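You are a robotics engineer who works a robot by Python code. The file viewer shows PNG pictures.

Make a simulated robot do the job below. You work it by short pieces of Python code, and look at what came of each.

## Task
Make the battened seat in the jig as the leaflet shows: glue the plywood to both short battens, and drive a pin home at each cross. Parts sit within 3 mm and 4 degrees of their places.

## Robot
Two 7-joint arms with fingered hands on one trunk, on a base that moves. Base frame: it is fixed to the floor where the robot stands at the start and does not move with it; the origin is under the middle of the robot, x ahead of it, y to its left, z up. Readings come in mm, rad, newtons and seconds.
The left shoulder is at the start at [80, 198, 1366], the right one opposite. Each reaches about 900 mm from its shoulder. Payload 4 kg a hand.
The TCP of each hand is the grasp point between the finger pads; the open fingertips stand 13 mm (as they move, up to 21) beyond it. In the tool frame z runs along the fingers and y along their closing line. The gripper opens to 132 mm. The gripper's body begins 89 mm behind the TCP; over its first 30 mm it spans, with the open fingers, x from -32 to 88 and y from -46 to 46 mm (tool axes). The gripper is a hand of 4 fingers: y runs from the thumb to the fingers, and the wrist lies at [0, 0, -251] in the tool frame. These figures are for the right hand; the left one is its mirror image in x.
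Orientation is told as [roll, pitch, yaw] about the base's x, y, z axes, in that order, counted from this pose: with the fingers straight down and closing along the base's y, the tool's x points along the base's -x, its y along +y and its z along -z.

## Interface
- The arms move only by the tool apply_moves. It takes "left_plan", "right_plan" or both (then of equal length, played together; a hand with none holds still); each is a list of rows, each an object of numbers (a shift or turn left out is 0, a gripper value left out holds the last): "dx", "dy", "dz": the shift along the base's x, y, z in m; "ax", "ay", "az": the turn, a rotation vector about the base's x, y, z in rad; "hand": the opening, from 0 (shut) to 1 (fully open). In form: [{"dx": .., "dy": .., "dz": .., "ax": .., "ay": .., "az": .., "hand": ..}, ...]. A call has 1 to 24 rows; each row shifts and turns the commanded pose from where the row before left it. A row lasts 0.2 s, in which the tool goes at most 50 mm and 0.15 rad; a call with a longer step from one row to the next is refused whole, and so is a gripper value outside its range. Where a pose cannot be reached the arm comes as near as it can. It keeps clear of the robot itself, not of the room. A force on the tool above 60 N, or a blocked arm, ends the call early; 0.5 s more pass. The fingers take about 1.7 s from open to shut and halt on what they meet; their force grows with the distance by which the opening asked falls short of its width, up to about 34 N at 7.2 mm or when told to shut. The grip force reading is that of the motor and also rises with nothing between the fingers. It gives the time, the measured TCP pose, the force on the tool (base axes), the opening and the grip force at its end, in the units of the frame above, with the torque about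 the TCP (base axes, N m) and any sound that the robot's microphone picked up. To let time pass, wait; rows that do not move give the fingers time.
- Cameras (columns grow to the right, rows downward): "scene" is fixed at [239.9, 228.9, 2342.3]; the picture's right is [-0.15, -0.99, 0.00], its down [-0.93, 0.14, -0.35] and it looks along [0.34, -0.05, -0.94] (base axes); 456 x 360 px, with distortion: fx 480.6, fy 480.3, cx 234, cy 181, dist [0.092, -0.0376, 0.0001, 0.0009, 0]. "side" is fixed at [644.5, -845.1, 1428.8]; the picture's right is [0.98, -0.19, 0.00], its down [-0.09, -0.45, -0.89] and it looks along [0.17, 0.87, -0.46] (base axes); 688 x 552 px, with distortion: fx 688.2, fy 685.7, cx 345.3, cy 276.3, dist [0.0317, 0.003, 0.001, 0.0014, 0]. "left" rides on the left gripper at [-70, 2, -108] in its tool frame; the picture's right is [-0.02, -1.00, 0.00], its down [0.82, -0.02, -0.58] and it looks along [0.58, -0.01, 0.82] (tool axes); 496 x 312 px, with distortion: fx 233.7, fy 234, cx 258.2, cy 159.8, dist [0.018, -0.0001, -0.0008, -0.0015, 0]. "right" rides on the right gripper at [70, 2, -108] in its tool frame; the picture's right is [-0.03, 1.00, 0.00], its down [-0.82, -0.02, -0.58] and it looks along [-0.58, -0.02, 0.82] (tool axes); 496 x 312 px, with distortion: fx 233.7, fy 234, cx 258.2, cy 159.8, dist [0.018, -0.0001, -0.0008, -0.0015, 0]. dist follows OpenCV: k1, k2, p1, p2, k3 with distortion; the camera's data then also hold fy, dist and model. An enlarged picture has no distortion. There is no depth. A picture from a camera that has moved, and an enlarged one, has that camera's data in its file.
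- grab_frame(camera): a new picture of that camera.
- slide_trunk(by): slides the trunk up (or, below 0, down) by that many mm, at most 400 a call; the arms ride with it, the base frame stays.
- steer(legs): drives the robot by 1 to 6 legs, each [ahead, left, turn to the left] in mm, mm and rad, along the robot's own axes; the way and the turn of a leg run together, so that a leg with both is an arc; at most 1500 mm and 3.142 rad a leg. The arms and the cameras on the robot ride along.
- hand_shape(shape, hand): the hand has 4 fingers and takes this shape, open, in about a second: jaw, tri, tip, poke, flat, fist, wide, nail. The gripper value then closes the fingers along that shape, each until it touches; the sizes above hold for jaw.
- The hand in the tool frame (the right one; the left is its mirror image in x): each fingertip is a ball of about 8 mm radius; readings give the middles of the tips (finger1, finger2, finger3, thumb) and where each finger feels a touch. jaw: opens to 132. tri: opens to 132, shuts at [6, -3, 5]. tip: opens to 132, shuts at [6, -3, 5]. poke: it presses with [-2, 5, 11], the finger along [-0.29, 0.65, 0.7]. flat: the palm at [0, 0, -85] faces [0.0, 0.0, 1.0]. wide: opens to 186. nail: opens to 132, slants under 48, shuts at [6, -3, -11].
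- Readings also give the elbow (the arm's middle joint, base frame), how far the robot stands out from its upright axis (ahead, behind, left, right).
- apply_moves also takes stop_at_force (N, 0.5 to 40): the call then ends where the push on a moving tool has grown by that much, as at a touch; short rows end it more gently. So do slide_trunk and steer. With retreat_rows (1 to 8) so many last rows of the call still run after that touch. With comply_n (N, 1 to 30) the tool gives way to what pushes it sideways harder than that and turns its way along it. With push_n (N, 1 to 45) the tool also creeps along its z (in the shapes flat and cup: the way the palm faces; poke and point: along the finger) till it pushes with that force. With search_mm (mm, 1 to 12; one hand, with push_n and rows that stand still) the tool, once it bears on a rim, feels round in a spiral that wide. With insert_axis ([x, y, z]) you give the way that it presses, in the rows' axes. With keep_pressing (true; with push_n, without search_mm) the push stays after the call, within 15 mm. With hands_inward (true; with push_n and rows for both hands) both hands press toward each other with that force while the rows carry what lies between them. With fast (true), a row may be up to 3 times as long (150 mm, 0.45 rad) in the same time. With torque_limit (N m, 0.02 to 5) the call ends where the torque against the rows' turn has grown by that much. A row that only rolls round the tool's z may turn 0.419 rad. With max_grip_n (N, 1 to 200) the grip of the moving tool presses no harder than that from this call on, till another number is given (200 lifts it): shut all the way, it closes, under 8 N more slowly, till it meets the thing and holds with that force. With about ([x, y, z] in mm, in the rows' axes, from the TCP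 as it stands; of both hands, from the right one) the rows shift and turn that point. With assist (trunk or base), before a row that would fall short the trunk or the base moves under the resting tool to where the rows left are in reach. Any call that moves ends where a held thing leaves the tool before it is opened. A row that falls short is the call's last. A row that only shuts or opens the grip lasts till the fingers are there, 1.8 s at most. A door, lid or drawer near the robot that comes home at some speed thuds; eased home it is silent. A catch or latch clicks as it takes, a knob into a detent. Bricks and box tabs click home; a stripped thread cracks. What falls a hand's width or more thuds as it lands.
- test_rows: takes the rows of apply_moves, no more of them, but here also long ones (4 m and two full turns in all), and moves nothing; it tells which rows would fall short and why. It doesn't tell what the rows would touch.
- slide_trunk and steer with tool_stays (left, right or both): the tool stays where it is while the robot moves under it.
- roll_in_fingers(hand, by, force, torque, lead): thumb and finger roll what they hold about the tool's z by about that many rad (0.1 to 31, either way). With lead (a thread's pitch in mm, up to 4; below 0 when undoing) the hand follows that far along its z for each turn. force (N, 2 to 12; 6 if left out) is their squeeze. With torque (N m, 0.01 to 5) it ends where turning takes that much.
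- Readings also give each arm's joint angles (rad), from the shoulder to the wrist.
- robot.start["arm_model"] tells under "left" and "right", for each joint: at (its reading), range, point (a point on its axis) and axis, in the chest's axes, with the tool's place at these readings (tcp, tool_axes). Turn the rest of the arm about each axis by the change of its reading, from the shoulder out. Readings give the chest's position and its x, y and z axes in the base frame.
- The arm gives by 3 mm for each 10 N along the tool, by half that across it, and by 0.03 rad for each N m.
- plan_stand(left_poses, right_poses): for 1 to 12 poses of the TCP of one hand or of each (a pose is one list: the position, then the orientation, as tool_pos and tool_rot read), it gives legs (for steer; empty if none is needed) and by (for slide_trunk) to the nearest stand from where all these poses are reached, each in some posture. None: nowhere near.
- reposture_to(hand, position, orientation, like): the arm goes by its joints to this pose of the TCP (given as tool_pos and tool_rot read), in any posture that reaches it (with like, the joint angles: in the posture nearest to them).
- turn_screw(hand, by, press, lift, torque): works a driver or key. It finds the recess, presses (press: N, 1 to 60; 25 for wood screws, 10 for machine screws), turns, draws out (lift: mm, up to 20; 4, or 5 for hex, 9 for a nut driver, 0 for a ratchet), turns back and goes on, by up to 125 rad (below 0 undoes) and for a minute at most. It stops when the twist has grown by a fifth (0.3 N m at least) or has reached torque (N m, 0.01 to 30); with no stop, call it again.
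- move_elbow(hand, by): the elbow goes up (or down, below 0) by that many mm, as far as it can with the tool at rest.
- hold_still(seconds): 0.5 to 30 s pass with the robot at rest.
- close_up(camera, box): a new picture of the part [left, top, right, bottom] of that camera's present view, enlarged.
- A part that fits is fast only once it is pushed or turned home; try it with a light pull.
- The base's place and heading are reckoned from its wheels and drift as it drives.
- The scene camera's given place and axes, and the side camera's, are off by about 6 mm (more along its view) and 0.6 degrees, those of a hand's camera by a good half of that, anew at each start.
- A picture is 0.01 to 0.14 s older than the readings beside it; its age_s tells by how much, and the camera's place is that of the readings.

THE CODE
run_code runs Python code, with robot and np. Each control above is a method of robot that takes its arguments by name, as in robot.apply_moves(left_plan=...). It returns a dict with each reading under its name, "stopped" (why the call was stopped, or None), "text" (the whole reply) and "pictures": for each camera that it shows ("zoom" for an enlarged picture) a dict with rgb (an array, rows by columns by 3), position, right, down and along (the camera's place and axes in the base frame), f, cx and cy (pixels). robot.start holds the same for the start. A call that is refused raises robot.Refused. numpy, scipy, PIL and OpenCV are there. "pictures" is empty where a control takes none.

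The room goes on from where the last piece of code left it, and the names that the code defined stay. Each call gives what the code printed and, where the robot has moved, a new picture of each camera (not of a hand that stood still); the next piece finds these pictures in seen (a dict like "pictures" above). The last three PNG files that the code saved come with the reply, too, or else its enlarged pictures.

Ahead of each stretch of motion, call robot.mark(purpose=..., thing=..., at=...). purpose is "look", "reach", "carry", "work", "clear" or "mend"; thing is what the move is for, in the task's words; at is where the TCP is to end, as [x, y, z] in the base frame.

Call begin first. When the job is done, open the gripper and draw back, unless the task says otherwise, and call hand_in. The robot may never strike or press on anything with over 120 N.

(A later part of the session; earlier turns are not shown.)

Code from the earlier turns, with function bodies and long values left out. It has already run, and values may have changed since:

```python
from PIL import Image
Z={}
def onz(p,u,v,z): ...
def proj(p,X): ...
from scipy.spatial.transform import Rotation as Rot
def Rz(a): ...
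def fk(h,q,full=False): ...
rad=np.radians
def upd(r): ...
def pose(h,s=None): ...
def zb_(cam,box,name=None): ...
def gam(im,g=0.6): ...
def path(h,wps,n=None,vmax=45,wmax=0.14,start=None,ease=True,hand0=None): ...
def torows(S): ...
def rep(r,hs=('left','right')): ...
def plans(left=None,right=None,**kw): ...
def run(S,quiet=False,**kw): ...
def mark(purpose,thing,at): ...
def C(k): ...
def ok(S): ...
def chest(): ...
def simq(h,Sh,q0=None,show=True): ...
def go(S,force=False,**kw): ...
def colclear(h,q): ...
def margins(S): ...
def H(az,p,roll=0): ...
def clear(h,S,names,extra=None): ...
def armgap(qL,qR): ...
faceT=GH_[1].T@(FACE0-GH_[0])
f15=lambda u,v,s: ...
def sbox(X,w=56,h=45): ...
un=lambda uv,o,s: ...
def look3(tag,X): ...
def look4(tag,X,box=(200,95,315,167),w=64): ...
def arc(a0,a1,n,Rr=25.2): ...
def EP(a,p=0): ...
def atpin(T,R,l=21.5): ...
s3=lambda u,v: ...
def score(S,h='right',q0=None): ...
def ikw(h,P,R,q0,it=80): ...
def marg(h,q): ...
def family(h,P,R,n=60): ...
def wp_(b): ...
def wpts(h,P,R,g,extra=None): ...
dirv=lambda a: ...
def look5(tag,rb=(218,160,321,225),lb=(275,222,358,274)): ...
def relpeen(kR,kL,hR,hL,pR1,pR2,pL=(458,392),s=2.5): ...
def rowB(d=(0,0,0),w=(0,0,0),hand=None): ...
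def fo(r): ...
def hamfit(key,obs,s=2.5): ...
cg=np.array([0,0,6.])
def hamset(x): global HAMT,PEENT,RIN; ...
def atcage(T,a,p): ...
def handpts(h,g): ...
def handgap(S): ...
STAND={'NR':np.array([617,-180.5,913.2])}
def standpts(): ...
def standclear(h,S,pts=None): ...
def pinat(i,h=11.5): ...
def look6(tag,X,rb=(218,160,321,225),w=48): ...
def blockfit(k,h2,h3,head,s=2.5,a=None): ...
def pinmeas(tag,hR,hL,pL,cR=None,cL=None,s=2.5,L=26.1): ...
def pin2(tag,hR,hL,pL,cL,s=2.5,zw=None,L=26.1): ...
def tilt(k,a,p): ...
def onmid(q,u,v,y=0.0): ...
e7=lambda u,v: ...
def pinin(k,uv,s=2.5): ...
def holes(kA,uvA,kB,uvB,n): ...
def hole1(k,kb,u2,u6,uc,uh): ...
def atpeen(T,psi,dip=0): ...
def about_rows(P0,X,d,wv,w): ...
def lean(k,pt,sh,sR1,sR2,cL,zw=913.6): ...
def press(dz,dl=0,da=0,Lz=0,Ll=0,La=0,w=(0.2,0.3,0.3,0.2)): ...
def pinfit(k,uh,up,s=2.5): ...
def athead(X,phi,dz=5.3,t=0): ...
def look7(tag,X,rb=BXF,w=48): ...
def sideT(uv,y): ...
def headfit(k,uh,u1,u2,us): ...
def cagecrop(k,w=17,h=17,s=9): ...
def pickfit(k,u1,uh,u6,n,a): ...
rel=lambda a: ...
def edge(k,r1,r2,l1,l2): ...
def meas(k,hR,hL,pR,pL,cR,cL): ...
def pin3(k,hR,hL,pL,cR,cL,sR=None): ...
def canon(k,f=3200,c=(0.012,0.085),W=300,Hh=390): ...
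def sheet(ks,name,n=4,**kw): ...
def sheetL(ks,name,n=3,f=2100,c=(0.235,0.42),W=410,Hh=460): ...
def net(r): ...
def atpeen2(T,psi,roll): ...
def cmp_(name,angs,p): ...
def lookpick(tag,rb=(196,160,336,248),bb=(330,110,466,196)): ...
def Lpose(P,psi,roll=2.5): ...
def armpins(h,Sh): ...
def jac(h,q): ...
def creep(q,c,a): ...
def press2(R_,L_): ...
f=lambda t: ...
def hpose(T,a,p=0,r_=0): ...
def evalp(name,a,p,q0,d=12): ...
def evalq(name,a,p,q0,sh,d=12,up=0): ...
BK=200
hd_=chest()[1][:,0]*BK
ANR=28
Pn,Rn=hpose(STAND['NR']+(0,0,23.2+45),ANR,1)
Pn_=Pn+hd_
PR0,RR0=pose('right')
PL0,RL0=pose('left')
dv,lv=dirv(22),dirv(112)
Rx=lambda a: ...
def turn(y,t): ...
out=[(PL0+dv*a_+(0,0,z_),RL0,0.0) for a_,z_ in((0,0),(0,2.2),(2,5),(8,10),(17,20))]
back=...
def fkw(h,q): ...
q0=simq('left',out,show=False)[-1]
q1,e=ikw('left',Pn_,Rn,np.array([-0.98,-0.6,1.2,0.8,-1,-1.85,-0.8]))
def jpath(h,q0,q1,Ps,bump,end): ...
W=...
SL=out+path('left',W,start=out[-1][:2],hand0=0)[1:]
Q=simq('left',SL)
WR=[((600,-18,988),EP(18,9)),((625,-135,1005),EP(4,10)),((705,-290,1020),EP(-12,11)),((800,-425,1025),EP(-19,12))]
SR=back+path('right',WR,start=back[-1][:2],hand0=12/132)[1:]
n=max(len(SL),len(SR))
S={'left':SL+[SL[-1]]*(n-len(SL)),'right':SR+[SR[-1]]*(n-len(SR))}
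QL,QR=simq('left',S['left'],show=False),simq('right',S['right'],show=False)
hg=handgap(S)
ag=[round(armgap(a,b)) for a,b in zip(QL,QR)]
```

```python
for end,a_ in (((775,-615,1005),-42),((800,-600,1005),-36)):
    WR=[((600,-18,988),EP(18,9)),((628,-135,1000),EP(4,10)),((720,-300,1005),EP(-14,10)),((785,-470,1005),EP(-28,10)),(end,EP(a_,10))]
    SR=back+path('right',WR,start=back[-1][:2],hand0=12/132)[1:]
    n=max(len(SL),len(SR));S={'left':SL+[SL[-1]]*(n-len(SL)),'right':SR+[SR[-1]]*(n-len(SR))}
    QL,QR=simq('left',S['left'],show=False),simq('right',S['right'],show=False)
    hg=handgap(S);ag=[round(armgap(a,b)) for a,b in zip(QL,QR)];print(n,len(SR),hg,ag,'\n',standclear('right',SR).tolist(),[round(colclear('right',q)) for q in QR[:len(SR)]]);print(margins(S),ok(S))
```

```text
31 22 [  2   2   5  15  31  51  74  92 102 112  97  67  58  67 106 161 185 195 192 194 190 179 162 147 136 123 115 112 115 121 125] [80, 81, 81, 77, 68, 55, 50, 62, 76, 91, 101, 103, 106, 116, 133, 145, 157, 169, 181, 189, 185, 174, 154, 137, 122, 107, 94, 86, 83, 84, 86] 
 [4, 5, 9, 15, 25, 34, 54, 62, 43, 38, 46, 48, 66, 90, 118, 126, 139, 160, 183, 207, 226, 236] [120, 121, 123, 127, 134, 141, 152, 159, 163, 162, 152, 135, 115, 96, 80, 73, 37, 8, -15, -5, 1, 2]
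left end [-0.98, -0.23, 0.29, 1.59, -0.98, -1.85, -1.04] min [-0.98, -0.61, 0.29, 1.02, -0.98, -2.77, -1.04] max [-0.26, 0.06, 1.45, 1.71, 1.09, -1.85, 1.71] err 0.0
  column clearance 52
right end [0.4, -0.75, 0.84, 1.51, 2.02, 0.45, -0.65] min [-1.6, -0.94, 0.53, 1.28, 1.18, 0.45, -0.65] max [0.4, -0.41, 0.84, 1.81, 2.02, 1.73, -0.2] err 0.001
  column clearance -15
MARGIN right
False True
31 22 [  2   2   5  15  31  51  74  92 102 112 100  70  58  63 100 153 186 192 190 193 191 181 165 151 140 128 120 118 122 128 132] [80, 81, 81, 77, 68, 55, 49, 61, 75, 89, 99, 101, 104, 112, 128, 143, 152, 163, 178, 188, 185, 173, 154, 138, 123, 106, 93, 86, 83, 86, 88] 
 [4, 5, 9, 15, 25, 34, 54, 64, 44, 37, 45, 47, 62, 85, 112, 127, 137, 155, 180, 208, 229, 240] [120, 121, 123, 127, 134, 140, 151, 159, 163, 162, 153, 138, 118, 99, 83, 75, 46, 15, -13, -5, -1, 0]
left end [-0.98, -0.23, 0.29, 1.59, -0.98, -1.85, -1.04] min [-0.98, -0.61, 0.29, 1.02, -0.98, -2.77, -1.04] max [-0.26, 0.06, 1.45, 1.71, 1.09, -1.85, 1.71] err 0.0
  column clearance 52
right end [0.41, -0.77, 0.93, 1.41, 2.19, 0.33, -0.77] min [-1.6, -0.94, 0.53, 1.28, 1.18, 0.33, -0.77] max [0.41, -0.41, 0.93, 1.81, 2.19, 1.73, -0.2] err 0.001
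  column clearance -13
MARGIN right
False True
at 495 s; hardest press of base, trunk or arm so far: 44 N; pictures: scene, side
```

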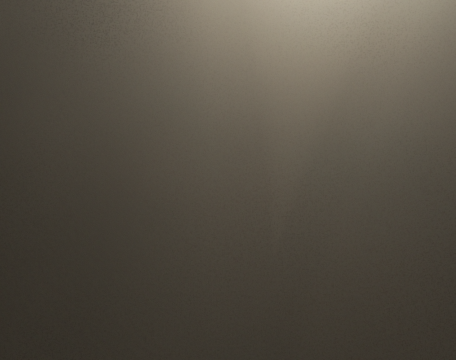

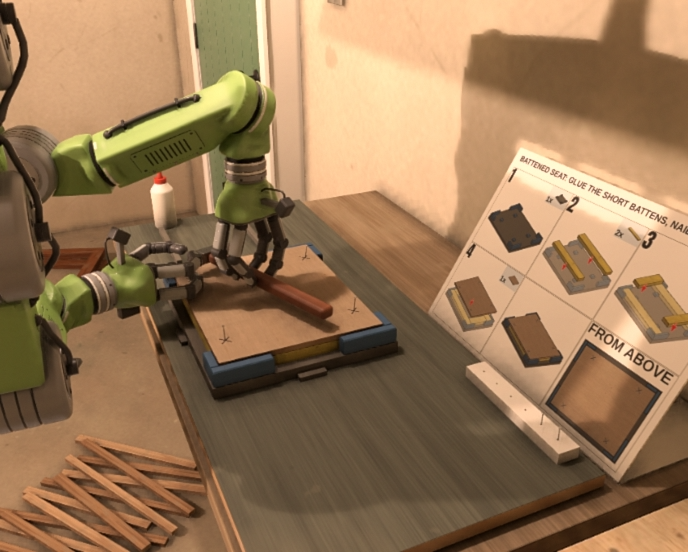

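```python
for end,a_ in (((880,-580,1000),-30),):
    WR=[((600,-18,988),EP(18,9)),((635,-135,998),EP(3,10)),((745,-290,1000),EP(-13,10)),((860,-440,1000),EP(-22,10)),(end,EP(a_,10))]
    SR=back+path('right',WR,start=back[-1][:2],hand0=12/132)[1:]
    n=max(len(SL),len(SR));S={'left':SL+[SL[-1]]*(n-len(SL)),'right':SR+[SR[-1]]*(n-len(SR))}
    QL,QR=simq('left',S['left'],show=False),simq('right',S['right'],show=False)
    hg=handgap(S);ag=[round(armgap(a,b)) for a,b in zip(QL,QR)];print(n,len(SR),hg,ag,'\n',standclear('right',SR).tolist(),[round(colclear('right',q)) for q in QR[:len(SR)]],clear('right',SR,['leaf'])['leaf'].min());print(margins(S),ok(S))
```

```text
31 22 [  2   2   5  15  31  51  74  90  97 105  85  50  37  45  90 134 147 162 176 185 187 181 168 157 150 141 136 137 144 151 155] [80, 81, 81, 77, 68, 55, 50, 62, 75, 89, 96, 98, 101, 112, 128, 135, 145, 160, 171, 178, 173, 160, 141, 124, 109, 94, 83, 75, 73, 76, 78] 
 [4, 5, 9, 15, 25, 34, 54, 60, 40, 37, 49, 47, 61, 85, 98, 102, 118, 145, 175, 208, 231, 243] [120, 121, 123, 127, 134, 141, 151, 158, 159, 156, 144, 125, 106, 90, 83, 65, 38, 15, 6, 18, 24, 26] 103
left end [-0.98, -0.23, 0.29, 1.59, -0.98, -1.85, -1.04] min [-0.98, -0.61, 0.29, 1.02, -0.98, -2.77, -1.04] max [-0.26, 0.06, 1.45, 1.71, 1.09, -1.85, 1.71] err 0.0
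  column clearance 52
right end [0.33, -0.54, 0.92, 1.21, 2.27, 0.31, -0.84] min [-1.6, -0.9, 0.53, 1.21, 1.18, 0.31, -0.84] max [0.33, -0.41, 0.92, 1.76, 2.27, 1.71, -0.2] err 0.001
  column clearance 6
MARGIN right
False True
at 495 s; hardest press of base, trunk or arm so far: 44 N; pictures: scene, side
```

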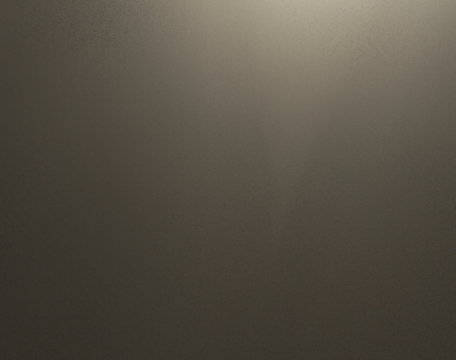

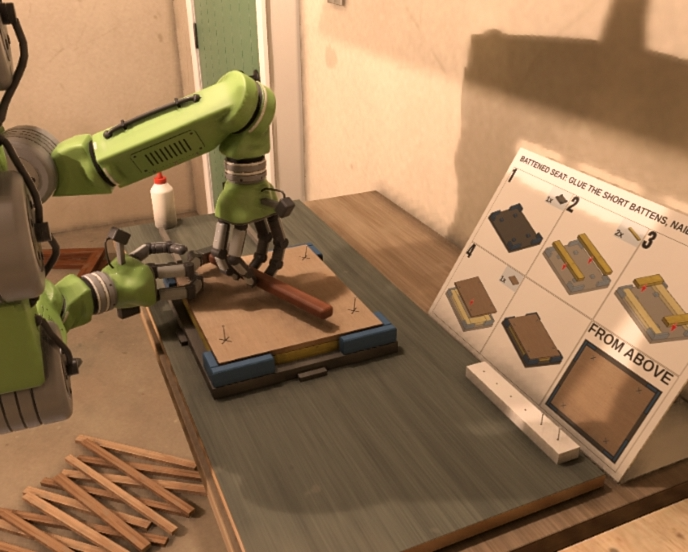

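```python
WR=[((600,-18,988),EP(18,9)),((635,-135,996),EP(3,10)),((750,-290,992),EP(-13,10)),((885,-425,984),EP(-20,9)),((912,-562,982),EP(-27,9))]
SR=back+path('right',WR,start=back[-1][:2],hand0=12/132)[1:]
SL2=SL[:10]+[SL[9]]*0+SL[10:]
n=max(len(SL),len(SR));S={'left':SL+[SL[-1]]*(n-len(SL)),'right':SR+[SR[-1]]*(n-len(SR))}
QL,QR=simq('left',S['left'],show=False),simq('right',S['right'],show=False)
hg=handgap(S);ag=[round(armgap(a,b)) for a,b in zip(QL,QR)];cr=[round(colclear('right',q)) for q in QR[:len(SR)]]
print(n,len(SR),hg,ag,'\n',standclear('right',SR).tolist(),cr,clear('right',SR,['leaf'])['leaf'].min())
if min(cr)>=18 and hg[4:].min()>25 and min(ag)>40 and margins(S) and ok(S):
    mark('carry','hammer, turned face-down to drive the pins; right hand drawn aside',Pn_)
    r=run(S)
```

```text
31 22 [  2   2   5  15  31  51  74  90  98 107  83  48  34  43  86 123 140 154 181 194 196 191 177 167 160 150 145 145 150 157 161] [80, 81, 81, 77, 68, 54, 50, 63, 77, 92, 99, 101, 104, 115, 132, 139, 150, 163, 173, 178, 174, 161, 141, 124, 108, 91, 77, 69, 66, 69, 71] 
 [4, 5, 9, 15, 25, 34, 54, 59, 38, 35, 46, 42, 56, 80, 85, 87, 102, 130, 163, 197, 222, 235] [120, 121, 123, 127, 134, 141, 151, 158, 159, 155, 143, 124, 104, 89, 85, 64, 40, 20, 22, 35, 42, 45] 68
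left end [-0.98, -0.23, 0.29, 1.59, -0.98, -1.85, -1.04] min [-0.98, -0.61, 0.29, 1.02, -0.98, -2.77, -1.04] max [-0.26, 0.06, 1.45, 1.71, 1.09, -1.85, 1.71] err 0.0
  column clearance 52
right end [0.29, -0.41, 0.81, 1.13, 2.1, 0.25, -0.64] min [-1.6, -0.89, 0.53, 1.13, 1.18, 0.25, -0.64] max [0.29, -0.41, 0.81, 1.74, 2.1, 1.71, -0.2] err 0.001
  column clearance 20
t 503.3 stopped None
left [ 760.04  -89.97 1019.7 ] rpy [-90.07   1.72 121.67] F [-0.19 -1.19 -2.6 ] T [0.16, 0.09, 0.06] gap 19.5 grip 34.2 q [-0.981, -0.469, 0.785, 1.223, -0.986, -1.859, -0.92]
right [ 912.46 -561.89  981.8 ] rpy [ -0.23  80.9  152.83] F [-0.36 -0.22 -0.1 ] T [-0.03, -0.0, 0.0] gap 12.2 grip 0.0 q [0.288, -0.414, 0.805, 1.15, 2.126, 0.255, -0.665]
  > left_touch: [[-17.6, 11.5, 3.6], [19.2, 12.5, 3.9], [18.1, -11.2, 4.2], [-17.9, -12.5, 4.4]]
  > left joints allow a turn about the tool's z of: [2.269, -4.014]
  > right joints allow a turn about the tool's z of: [4.014, -3.84]
  > hardest press of base, trunk or arm so far: 44 N
  > stops so far: 3
at 503 s; hardest press of base, trunk or arm so far: 44 N; pictures: scene, right, left, side
```

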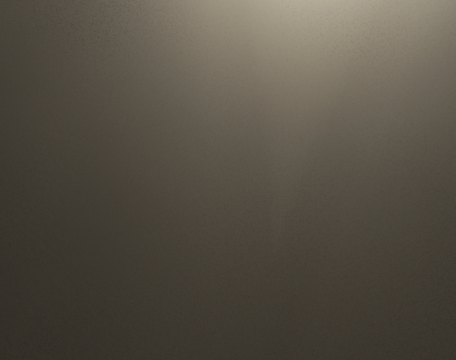

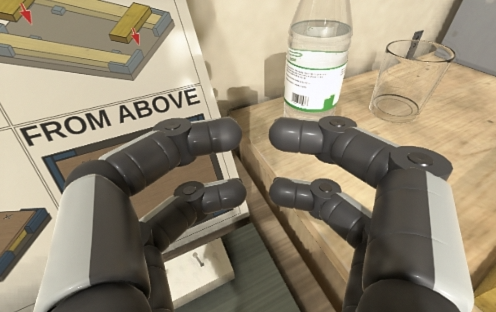

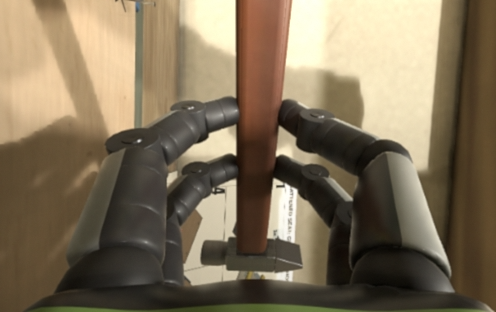

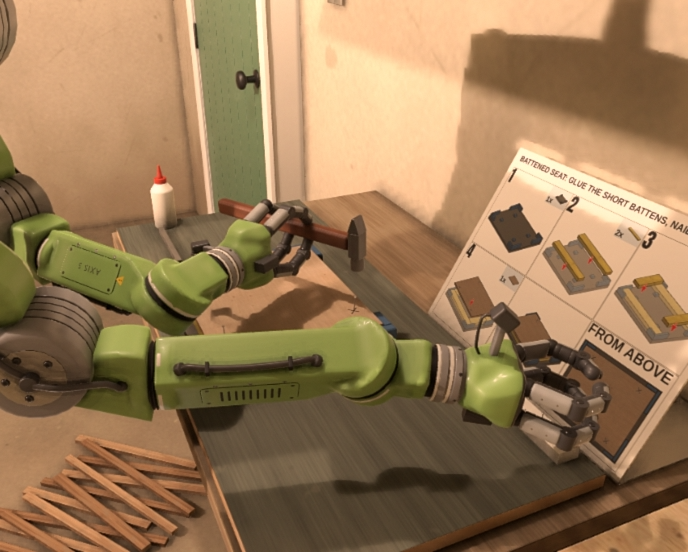

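```python
mark('carry','hammer over the near right pin (base backs 200 mm for reach)',Pn)
r=upd(robot.steer(legs=[[-200,0,0]]));rep(r)
def lookh(tag,X,w=64,lb=(150,215,310,312)):
    Z['L'+tag]=zb_('left',list(lb));Image.fromarray(gam(Z['L'+tag]['rgb'],0.8)).resize((1240,780),Image.BICUBIC).save('z2.png')
    Z['s'+tag]=zb_('side',sbox(np.array(X,float),w,int(w*0.8)));Image.fromarray(gam(Z['s'+tag]['rgb'],0.85)).resize((1032,828),Image.BICUBIC).save('z3.png')
lookh('r0',STAND['NR']+(0,0,55),w=110,lb=(80,190,320,312))
```

```text
t 505.5 stopped None
left [ 557.11  -90.76 1020.2 ] rpy [-89.78   1.72 120.98] F [ 0.44 -0.31 -2.7 ] T [0.16, 0.07, 0.0] gap 19.5 grip 34.6 q [-0.981, -0.476, 0.791, 1.23, -0.986, -1.845, -0.93]
right [ 709.26 -562.51  983.1 ] rpy [ -0.57  80.9  152.38] F [ 0.77  1.04 -0.5 ] T [0.02, 0.01, -0.01] gap 12.2 grip 0.0 q [0.288, -0.412, 0.803, 1.15, 2.126, 0.255, -0.665]
  > left_touch: [[-17.9, 11.5, 4.2], [19.8, 13.3, 3.4], [18.8, -10.7, 4.3], [-18.1, -12.3, 4.3]]
  > hardest press of base, trunk or arm so far: 44 N
  > stops so far: 3
at 506 s; hardest press of base, trunk or arm so far: 44 N; pictures: scene, right, left, side, z2.png, z3.png
```

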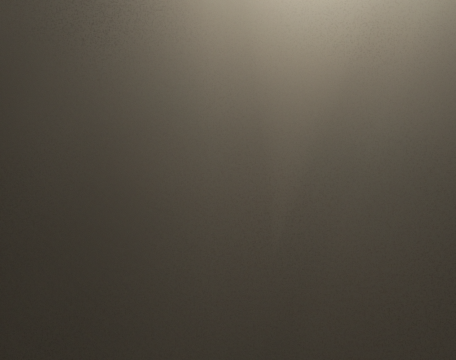

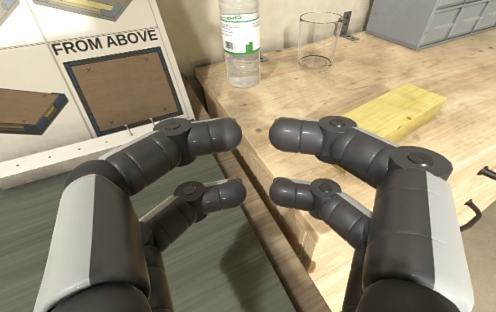

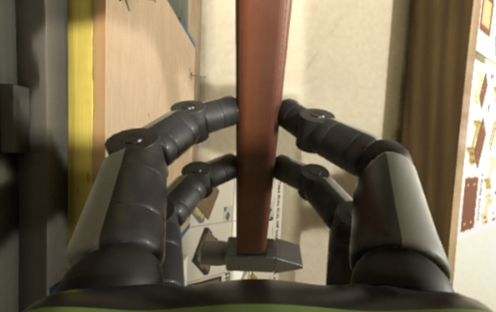

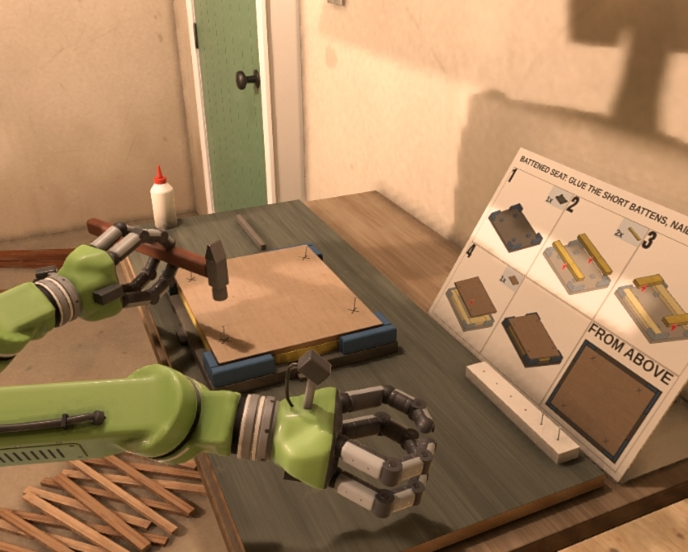

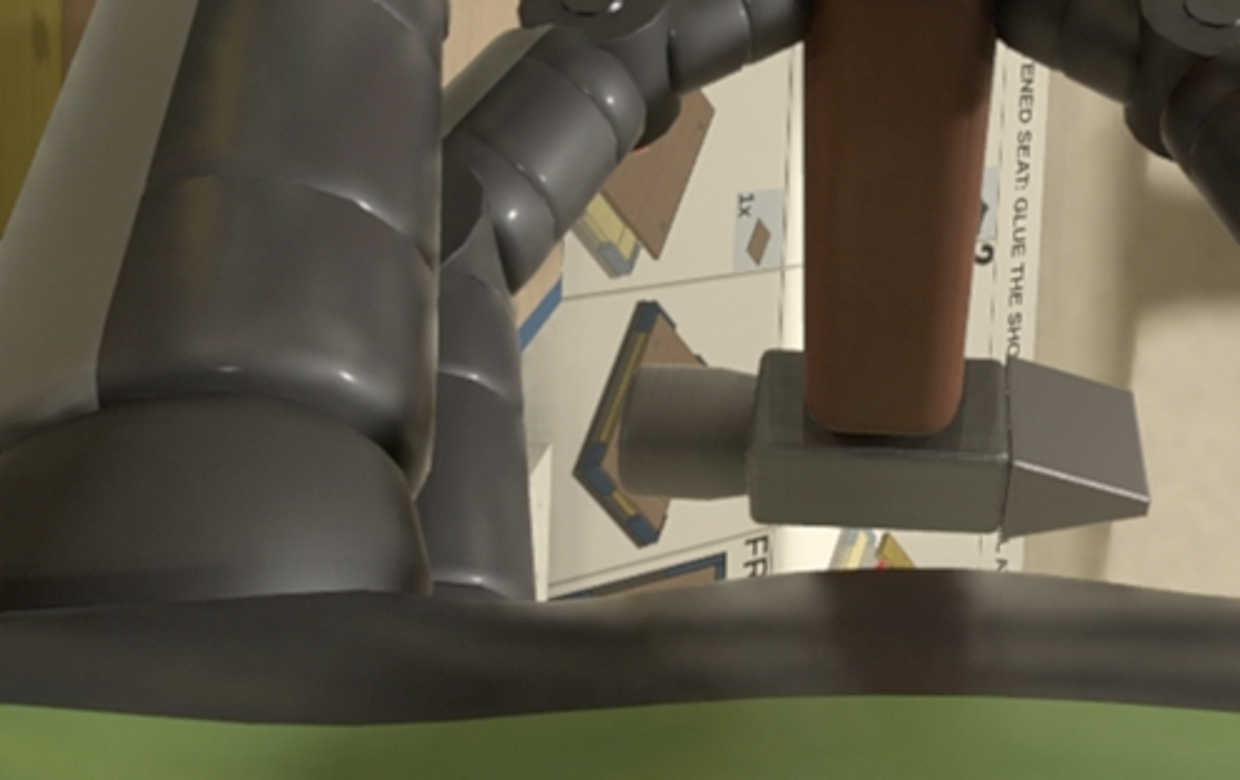

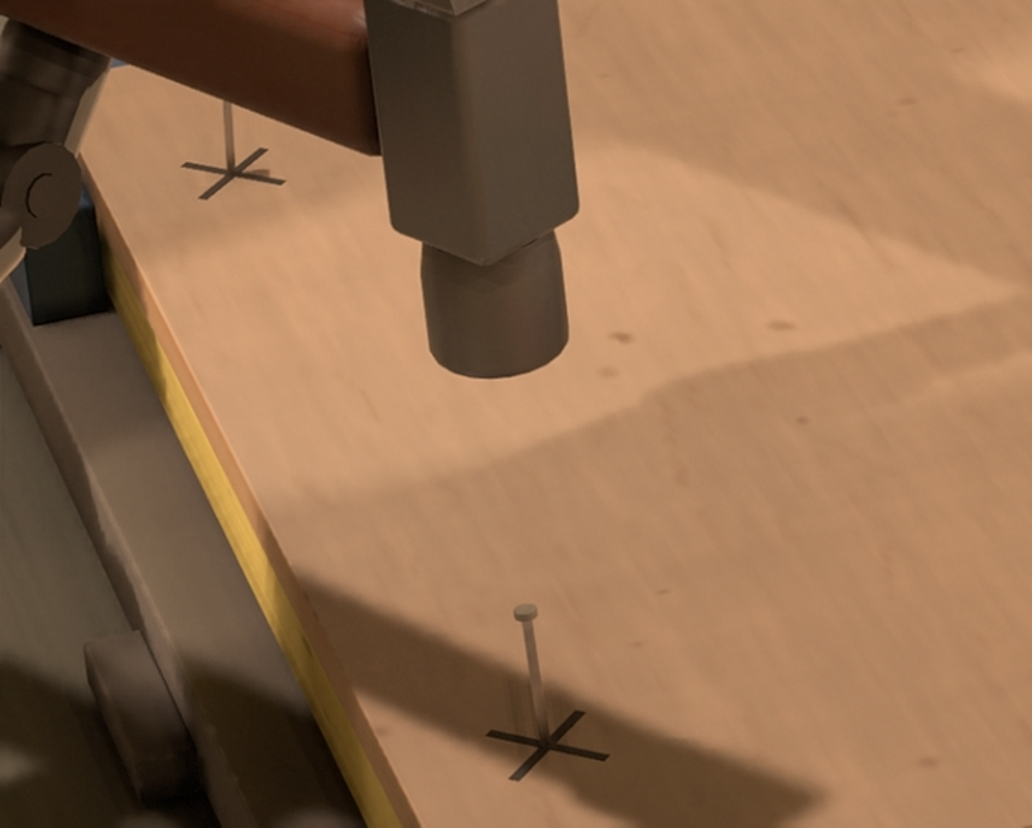

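```python
x=hamfit('Lr0',{'eb':(1132,391),'bb':(1012,354),'bt':(1013,460),'et':(1149,498),'bf':(1003,541)});hamset(x);FACE=cg+x[3:]+RIN@(faceT-cg);HB=HAMT[HAMT[:,0]<90];print('face',np.round(FACE,1))
P,R=C('Lr0')['toolf'];Fw=P+R@FACE;ax=-R@RIN[:,1];print('face world',np.round(Fw,1),'axis tilt u,v',np.round(np.degrees(ax[:2]),1))
qs=C('sr0');s15=lambda X:np.round((proj(qs,X)+0.5)*1.5-0.5)
print('face pred',s15(Fw),'seen (499,343)');print('pin foot pred',s15(STAND['NR']),'seen (546,744)','head pred',s15(STAND['NR']+(0,0,23.2)),'seen (525,608)');print('NL foot pred',s15(STAND['NL']),'seen (232,174)')
print('px per mm u',s15(Fw+(10,0,0))-s15(Fw),'v',s15(Fw+(0,10,0))-s15(Fw),'z',s15(Fw+(0,0,10))-s15(Fw))
print('clip',[np.round(onz(qs,*f15(*uv,1.5),881)) for uv in ((87,642),(140,628),(190,740))])
ql=C('Lr0');print('face in L pred',np.round((proj(ql,Fw)+0.5)*2.5-0.5))
def rimL(k):
    q=C(k);P,R=q['toolf'];t=np.linspace(0,2*np.pi,24);pts=FACE+(np.c_[np.cos(t),0*t,np.sin(t)]*9.5)@RIN.T;return (proj(q,P+pts@R.T)+0.5)*2.5-0.5
print(rimL('Lr0').min(0),rimL('Lr0').max(0))
for rows in ([rowB(w=R[:,2]*1.0),rowB((0,0,900))],[rowB(w=R[:,2]*0.44),rowB((0,0,900))]):
    try: robot.apply_moves(left_plan=rows,fast=True)
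    except robot.Refused as e: print('refused:',str(e)[:300])
```

```text
in-grip rot deg [-1.   3.5  2.1] t [ 0.2 -0.2  0.4] res 1.79
world tilt vs hanging ref (about dv, lv, z) deg [ 128.6   12.6 -125.1]
face [105.3  43.7   1.7]
face world [ 614.  -181.9  979.6] axis tilt u,v [1.1 0.2]
face pred [498. 351.] seen (499,343)
pin foot pred [554. 735.] seen (546,744) head pred [541. 601.] seen (525,608)
NL foot pred [238. 173.] seen (232,174)
px per mm u [ 68. -14.] v [-19. -30.] z [ -6. -61.]
clip [array([569., -71., 881.]), array([578., -70., 881.]), array([ 577., -107.,  881.])]
face in L pred [624. 432.]
[611.29 369.03] [635.07 497.46]
refused: row 1 steps farther than a row can; nothing moved
refused: row 2 steps farther than a row can; nothing moved
at 506 s; hardest press of base, trunk or arm so far: 44 N; pictures: scene, side
```

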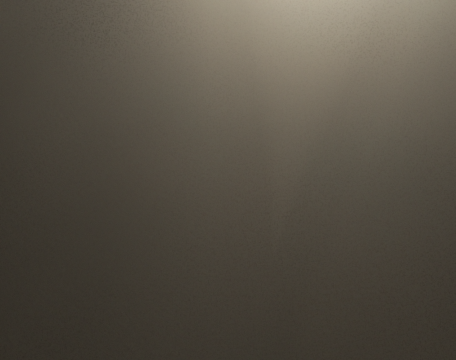

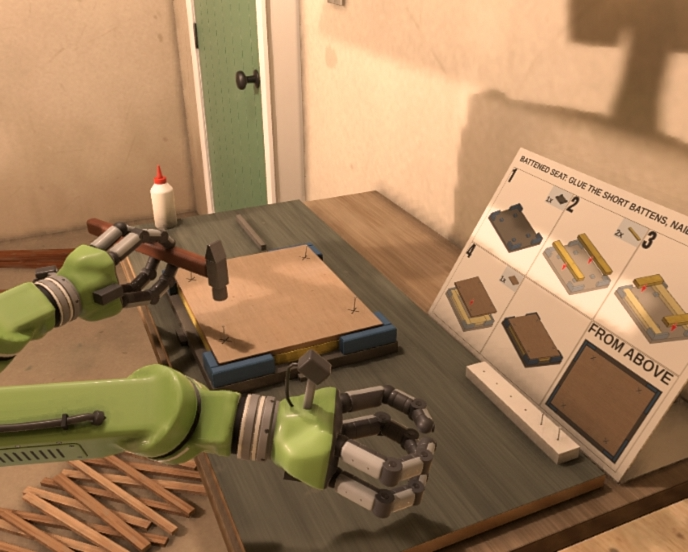

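```python
import inspect
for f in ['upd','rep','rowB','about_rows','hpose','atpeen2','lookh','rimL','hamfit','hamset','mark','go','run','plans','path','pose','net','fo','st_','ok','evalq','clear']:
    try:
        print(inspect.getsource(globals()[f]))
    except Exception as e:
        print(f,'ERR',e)
```

```text
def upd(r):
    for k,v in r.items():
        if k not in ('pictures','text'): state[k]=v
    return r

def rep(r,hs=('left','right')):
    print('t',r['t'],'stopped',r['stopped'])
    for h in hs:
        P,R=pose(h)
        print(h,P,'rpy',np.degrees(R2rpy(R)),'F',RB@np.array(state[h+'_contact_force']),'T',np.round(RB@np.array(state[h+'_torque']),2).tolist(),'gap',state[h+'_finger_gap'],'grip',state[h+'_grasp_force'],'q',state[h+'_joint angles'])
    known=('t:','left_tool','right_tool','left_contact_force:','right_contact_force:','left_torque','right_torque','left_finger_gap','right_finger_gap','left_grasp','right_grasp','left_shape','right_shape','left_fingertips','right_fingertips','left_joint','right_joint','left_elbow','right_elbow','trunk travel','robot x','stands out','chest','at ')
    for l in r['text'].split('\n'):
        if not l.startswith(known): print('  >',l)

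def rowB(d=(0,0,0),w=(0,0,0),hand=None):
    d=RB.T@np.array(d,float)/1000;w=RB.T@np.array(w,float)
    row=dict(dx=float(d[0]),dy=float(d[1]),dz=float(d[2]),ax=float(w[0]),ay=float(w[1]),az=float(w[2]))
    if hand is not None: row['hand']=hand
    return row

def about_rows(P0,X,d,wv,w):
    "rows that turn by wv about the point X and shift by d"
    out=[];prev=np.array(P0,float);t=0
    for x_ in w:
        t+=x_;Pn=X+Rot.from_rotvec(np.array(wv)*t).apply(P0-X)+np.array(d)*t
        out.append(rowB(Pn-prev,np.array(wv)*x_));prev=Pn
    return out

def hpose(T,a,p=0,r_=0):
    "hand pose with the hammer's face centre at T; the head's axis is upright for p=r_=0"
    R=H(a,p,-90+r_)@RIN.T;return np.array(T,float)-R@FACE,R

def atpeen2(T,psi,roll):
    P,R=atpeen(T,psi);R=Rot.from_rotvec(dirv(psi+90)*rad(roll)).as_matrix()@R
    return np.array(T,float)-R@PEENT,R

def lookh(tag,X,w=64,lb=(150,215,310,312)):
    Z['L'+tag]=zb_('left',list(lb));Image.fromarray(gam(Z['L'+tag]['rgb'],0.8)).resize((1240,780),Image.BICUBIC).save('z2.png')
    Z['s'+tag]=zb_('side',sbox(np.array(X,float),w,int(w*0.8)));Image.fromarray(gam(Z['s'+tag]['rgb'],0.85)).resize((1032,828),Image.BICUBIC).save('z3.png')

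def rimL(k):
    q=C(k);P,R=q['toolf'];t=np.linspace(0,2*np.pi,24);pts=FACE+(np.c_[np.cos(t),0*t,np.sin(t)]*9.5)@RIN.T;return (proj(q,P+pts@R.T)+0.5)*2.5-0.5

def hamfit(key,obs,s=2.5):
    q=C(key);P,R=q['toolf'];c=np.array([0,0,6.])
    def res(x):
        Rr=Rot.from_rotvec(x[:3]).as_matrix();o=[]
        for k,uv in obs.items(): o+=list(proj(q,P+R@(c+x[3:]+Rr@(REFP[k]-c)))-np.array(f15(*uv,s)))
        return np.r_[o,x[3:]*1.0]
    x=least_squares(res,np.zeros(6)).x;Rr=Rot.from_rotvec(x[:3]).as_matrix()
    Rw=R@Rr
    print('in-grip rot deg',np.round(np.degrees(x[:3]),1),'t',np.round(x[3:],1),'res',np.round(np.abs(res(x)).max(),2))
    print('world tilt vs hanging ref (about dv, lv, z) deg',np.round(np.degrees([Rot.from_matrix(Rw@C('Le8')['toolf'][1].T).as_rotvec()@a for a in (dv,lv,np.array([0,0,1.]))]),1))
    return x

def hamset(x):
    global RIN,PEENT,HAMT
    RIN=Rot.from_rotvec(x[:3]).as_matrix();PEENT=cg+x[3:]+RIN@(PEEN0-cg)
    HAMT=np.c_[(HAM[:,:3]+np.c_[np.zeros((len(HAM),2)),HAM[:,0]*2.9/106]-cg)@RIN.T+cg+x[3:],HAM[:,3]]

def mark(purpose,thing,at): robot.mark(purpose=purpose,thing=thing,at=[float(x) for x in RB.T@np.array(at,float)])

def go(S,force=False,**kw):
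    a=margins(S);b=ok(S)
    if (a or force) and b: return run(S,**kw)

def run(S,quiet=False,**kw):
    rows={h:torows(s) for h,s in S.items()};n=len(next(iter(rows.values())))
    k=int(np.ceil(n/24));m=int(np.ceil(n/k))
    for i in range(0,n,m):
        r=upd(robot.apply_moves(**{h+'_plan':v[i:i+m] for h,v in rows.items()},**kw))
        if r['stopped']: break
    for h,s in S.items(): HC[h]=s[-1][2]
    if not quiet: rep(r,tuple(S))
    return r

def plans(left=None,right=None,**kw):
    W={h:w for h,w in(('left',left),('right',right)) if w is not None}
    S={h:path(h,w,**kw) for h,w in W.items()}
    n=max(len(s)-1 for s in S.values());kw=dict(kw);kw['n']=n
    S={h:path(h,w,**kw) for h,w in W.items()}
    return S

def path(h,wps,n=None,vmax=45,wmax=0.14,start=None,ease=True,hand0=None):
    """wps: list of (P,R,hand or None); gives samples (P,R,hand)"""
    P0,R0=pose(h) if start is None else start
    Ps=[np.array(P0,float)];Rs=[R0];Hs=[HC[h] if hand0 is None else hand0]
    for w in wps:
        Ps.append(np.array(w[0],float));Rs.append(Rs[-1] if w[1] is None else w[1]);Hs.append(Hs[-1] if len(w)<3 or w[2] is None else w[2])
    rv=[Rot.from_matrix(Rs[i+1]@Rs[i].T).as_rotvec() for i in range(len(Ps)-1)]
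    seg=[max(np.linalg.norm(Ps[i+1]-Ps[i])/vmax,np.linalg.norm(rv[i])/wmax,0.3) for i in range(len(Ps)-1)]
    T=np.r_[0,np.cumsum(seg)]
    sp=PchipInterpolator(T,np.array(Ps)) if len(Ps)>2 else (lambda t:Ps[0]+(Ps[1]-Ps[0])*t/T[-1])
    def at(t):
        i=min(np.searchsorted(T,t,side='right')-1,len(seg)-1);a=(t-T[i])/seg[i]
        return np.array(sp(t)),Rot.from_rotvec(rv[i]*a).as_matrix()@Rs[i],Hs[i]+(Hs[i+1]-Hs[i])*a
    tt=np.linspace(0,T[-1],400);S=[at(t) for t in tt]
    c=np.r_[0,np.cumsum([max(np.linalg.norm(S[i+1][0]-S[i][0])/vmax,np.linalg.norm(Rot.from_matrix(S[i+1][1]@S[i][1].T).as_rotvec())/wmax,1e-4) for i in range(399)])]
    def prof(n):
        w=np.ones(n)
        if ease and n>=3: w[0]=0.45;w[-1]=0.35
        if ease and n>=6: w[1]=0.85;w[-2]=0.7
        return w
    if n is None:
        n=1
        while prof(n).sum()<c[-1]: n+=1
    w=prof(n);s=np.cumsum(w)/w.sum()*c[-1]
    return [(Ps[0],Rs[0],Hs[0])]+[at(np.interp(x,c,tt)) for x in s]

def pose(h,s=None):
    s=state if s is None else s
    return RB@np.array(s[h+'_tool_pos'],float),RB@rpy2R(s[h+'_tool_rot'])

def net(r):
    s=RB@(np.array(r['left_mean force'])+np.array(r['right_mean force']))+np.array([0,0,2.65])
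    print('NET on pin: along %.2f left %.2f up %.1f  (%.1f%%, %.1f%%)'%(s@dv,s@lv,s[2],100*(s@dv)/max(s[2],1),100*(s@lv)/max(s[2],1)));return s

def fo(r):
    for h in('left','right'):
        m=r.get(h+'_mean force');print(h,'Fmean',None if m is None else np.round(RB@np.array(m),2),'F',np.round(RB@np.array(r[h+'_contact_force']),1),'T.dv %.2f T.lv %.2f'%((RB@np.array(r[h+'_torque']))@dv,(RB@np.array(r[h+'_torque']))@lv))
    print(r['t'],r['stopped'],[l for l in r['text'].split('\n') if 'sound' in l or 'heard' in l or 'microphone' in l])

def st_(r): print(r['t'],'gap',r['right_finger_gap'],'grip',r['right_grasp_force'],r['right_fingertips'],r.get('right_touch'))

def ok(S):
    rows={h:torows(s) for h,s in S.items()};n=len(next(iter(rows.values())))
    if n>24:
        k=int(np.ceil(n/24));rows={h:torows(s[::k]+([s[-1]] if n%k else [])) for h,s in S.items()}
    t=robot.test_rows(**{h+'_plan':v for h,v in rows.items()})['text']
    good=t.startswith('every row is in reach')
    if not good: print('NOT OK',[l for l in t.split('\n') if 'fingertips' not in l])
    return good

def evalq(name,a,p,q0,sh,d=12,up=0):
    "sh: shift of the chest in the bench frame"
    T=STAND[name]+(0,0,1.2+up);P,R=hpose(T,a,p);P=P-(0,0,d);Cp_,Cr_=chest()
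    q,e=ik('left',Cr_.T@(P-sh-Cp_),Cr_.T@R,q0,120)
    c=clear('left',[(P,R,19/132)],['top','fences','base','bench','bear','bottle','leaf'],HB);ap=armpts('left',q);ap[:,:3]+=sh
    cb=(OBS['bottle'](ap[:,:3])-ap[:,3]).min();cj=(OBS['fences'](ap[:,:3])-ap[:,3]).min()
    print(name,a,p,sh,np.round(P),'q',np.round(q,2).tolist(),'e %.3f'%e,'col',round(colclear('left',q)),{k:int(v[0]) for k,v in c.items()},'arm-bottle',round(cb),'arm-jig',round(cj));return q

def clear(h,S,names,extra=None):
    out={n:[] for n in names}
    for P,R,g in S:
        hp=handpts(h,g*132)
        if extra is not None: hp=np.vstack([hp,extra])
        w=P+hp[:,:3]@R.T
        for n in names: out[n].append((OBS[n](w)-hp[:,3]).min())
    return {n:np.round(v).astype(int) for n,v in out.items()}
at 506 s; hardest press of base, trunk or arm so far: 44 N; pictures: none, as the robot has not moved
```

```python
print(STAND, FACE, RIN)
P,R=pose('left');print(P,R, P+R@FACE)
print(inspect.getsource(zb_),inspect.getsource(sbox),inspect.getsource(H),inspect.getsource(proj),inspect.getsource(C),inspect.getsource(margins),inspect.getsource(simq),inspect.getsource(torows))
f=robot.grab_frame('side')['pictures']['side']['rgb'];Image.fromarray(gam(f,0.85)).resize((1376,1104),Image.BICUBIC).save('z1.png')
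lookh('h0',STAND['NR']+(0,0,40))
```

```text
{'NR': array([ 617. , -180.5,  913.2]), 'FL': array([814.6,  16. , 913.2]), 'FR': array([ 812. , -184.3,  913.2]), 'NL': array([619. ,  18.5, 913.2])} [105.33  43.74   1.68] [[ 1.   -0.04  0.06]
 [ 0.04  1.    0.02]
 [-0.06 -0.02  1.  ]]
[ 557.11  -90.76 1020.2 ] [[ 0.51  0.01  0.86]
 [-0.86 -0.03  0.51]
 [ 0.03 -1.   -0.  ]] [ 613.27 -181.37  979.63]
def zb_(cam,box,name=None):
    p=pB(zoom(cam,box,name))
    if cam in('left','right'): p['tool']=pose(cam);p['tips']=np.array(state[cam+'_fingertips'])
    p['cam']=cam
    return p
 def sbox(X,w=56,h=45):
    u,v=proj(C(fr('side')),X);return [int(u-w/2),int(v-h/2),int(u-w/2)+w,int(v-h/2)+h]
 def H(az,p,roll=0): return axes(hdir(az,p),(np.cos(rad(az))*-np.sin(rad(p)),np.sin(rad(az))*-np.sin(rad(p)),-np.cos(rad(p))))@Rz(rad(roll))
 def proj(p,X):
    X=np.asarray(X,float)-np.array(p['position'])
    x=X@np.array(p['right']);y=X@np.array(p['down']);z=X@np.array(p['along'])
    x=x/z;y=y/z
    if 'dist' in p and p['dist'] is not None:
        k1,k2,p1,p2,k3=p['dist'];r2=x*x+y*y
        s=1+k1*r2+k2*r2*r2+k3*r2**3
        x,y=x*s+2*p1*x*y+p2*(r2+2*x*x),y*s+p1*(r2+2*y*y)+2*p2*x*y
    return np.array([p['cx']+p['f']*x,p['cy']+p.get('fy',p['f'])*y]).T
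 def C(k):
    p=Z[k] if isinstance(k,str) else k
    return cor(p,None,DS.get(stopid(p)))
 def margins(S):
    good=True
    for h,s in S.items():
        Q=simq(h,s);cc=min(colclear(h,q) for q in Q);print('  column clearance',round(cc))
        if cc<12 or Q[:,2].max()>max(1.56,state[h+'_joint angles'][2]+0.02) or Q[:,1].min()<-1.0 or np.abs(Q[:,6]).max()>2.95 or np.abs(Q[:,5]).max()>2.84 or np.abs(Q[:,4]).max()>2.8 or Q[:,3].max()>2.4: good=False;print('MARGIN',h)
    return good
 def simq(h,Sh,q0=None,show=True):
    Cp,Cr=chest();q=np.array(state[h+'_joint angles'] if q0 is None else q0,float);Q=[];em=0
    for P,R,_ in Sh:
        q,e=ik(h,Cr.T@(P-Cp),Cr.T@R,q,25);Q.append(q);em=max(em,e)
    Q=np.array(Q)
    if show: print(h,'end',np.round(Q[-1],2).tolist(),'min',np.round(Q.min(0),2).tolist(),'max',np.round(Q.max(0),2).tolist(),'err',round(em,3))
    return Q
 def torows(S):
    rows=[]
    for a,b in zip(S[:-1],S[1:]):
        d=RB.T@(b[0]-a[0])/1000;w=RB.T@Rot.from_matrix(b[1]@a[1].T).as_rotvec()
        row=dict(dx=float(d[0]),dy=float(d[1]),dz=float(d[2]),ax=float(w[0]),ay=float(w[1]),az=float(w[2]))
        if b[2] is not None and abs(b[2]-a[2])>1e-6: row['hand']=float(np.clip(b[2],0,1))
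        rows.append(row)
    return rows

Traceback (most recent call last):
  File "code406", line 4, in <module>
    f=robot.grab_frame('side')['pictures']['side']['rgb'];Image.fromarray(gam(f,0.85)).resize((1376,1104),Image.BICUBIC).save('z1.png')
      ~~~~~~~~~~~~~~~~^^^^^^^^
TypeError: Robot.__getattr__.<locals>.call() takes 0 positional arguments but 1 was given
at 506 s; hardest press of base, trunk or arm so far: 44 N; pictures: none, as the robot has not moved
```

```python
f=robot.grab_frame(camera='side')['pictures']['side']['rgb'];Image.fromarray(gam(f,0.85)).resize((1376,1104),Image.BICUBIC).save('z1.png')
lookh('h0',STAND['NR']+(0,0,40))
```

```text
at 506 s; hardest press of base, trunk or arm so far: 44 N; pictures: z1.png, z2.png, z3.png
```

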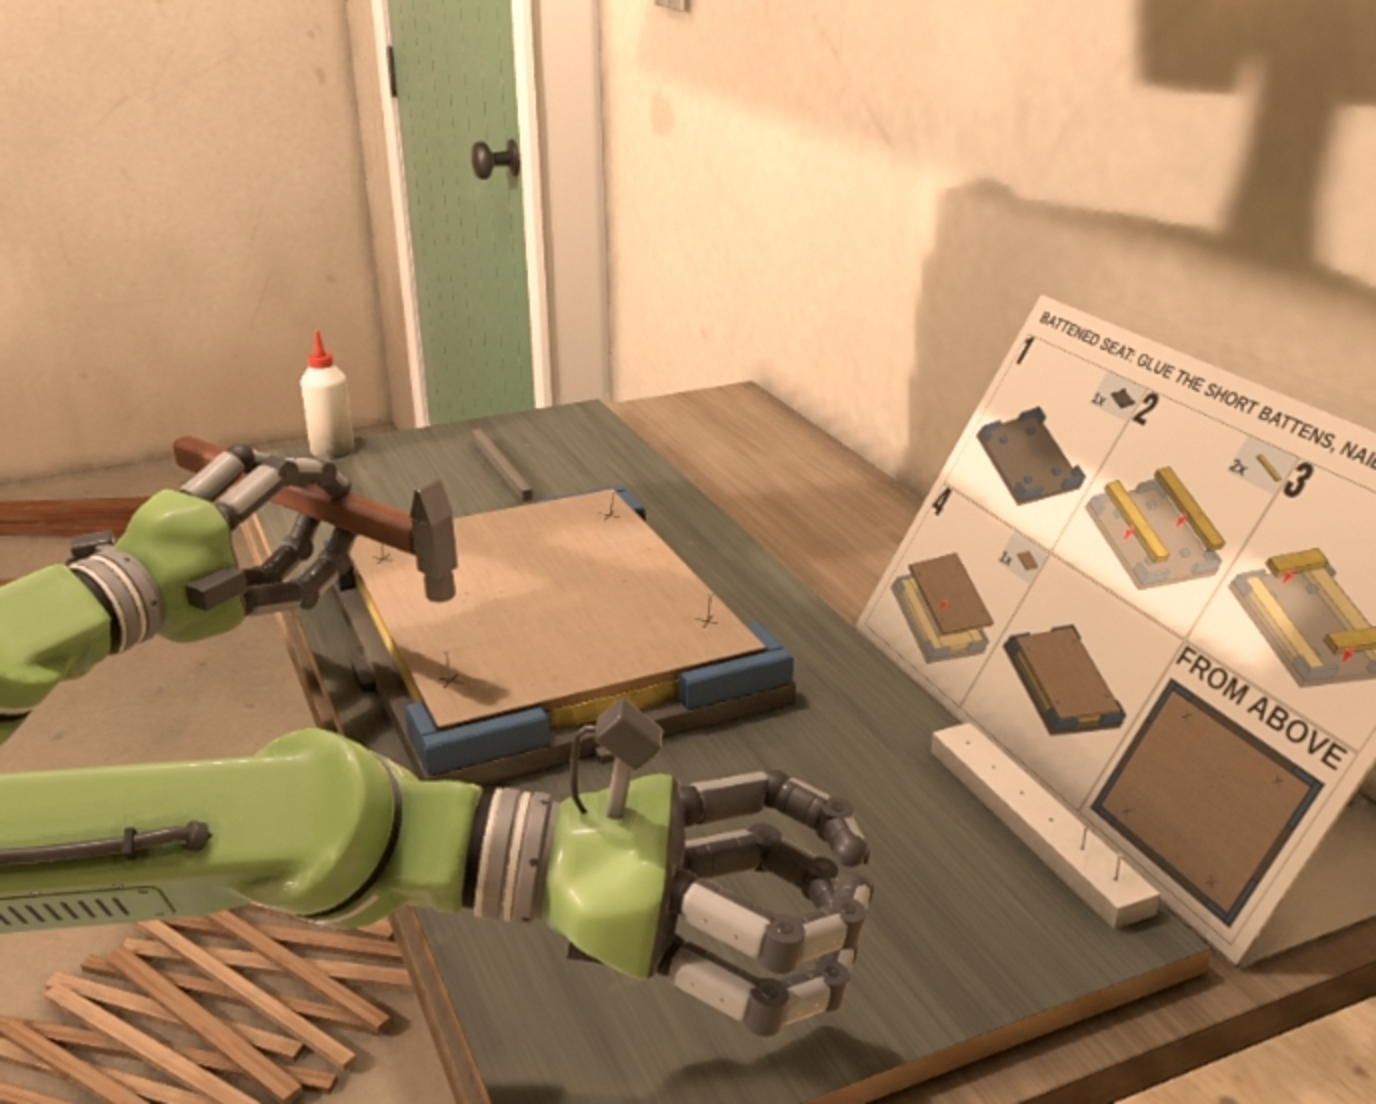

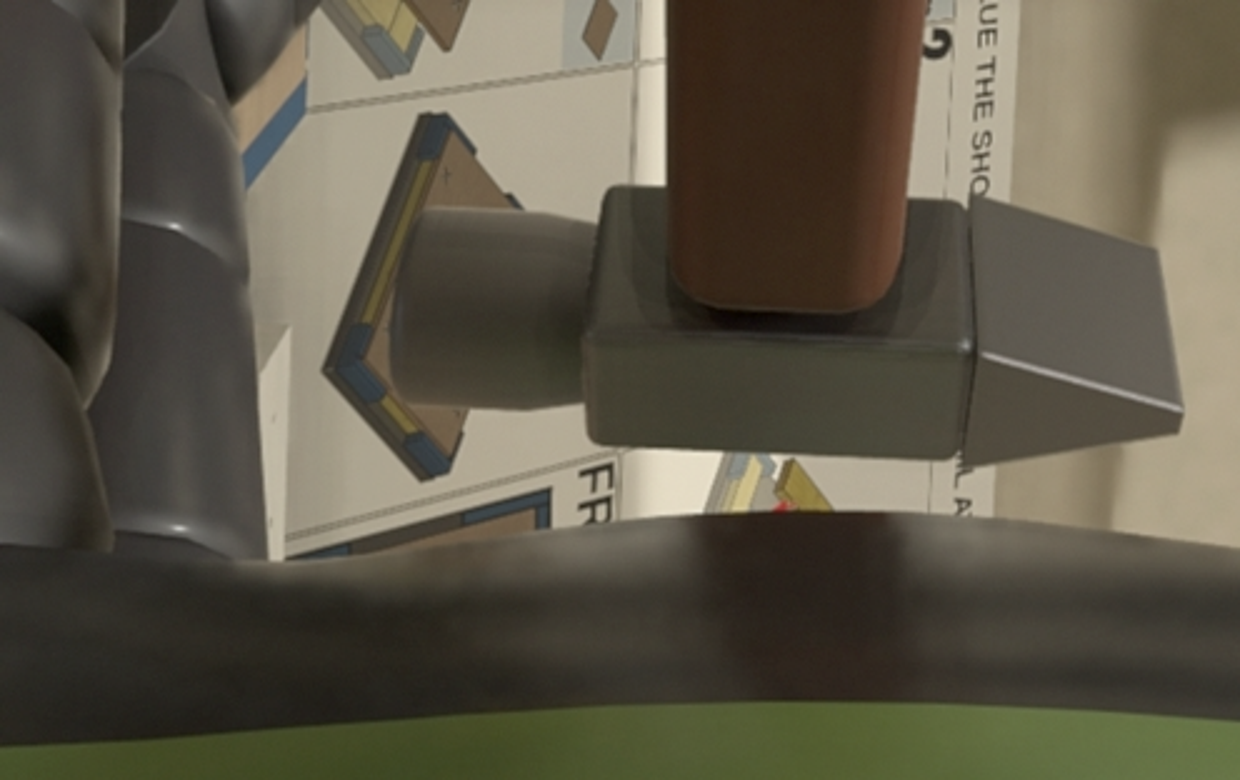

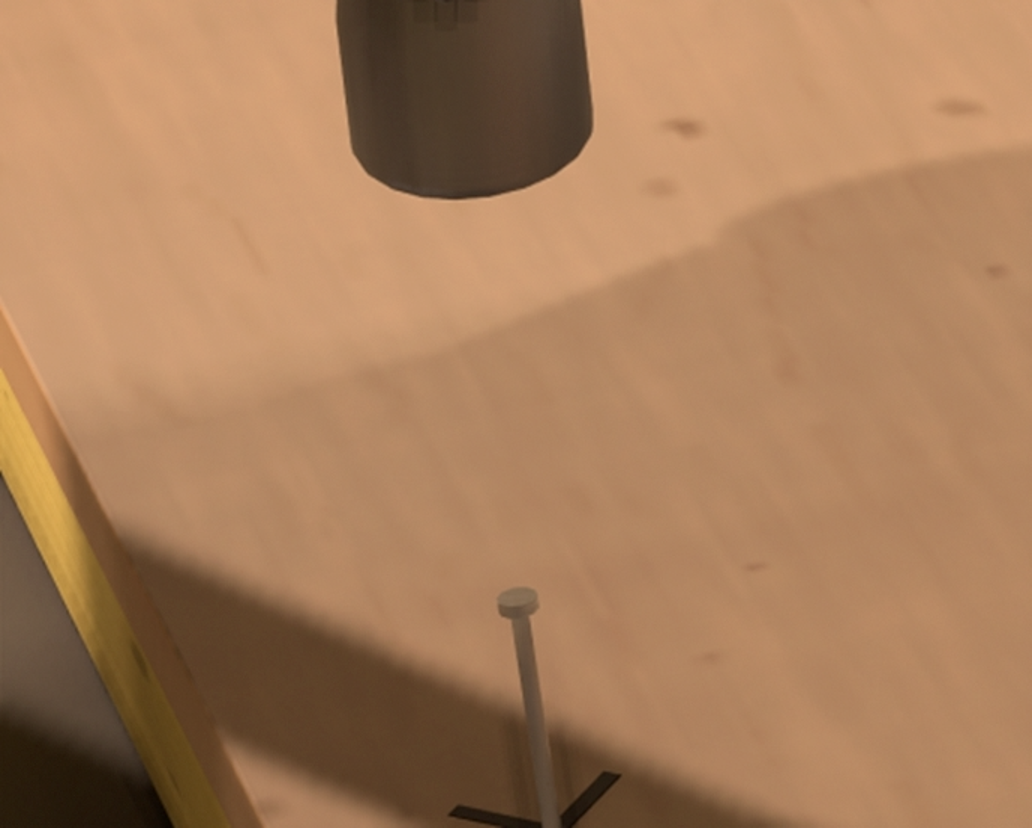

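```python
P,R=pose('left');F=P+R@FACE
d=np.array([615.0,-181.0,943.0])-F
print(d)
mark('work','hammer the near right pin home',P+d)
S=plans(left=[(P+d,R,None)],vmax=22)
print(len(S['left'])-1)
r=go(S)
P,R=pose('left');print(P+R@FACE)
lookh('h1',STAND['NR']+(0,0,20))
print(rimL('Lh1').mean(0))
```

```text
[  1.73   0.37 -36.63]
2
left end [-0.97, -0.42, 0.72, 1.14, -1.0, -1.83, -0.83] min [-0.98, -0.48, 0.72, 1.14, -1.0, -1.84, -0.93] max [-0.97, -0.42, 0.79, 1.23, -0.99, -1.83, -0.83] err 0.0
  column clearance 104
t 506.5 stopped None
left [559.29 -91.51 983.5 ] rpy [-89.84   1.6  121.09] F [-1.12  0.07 -2.9 ] T [0.15, 0.11, -0.03] gap 19.5 grip 34.2 q [-0.979, -0.419, 0.717, 1.145, -0.993, -1.843, -0.831]
  > left_touch: [[-17.3, 11.9, 4.3], [19.3, 13.6, 3.6], [17.8, -11.0, 4.0], [-17.6, -12.2, 5.3]]
  > left joints allow a turn about the tool's z of: [2.269, -3.84]
  > hardest press of base, trunk or arm so far: 44 N
  > stops so far: 3
[ 615.63 -181.91  942.72]
[398.34 312.42]
at 507 s; hardest press of base, trunk or arm so far: 44 N; pictures: scene, left, side, z2.png, z3.png
```

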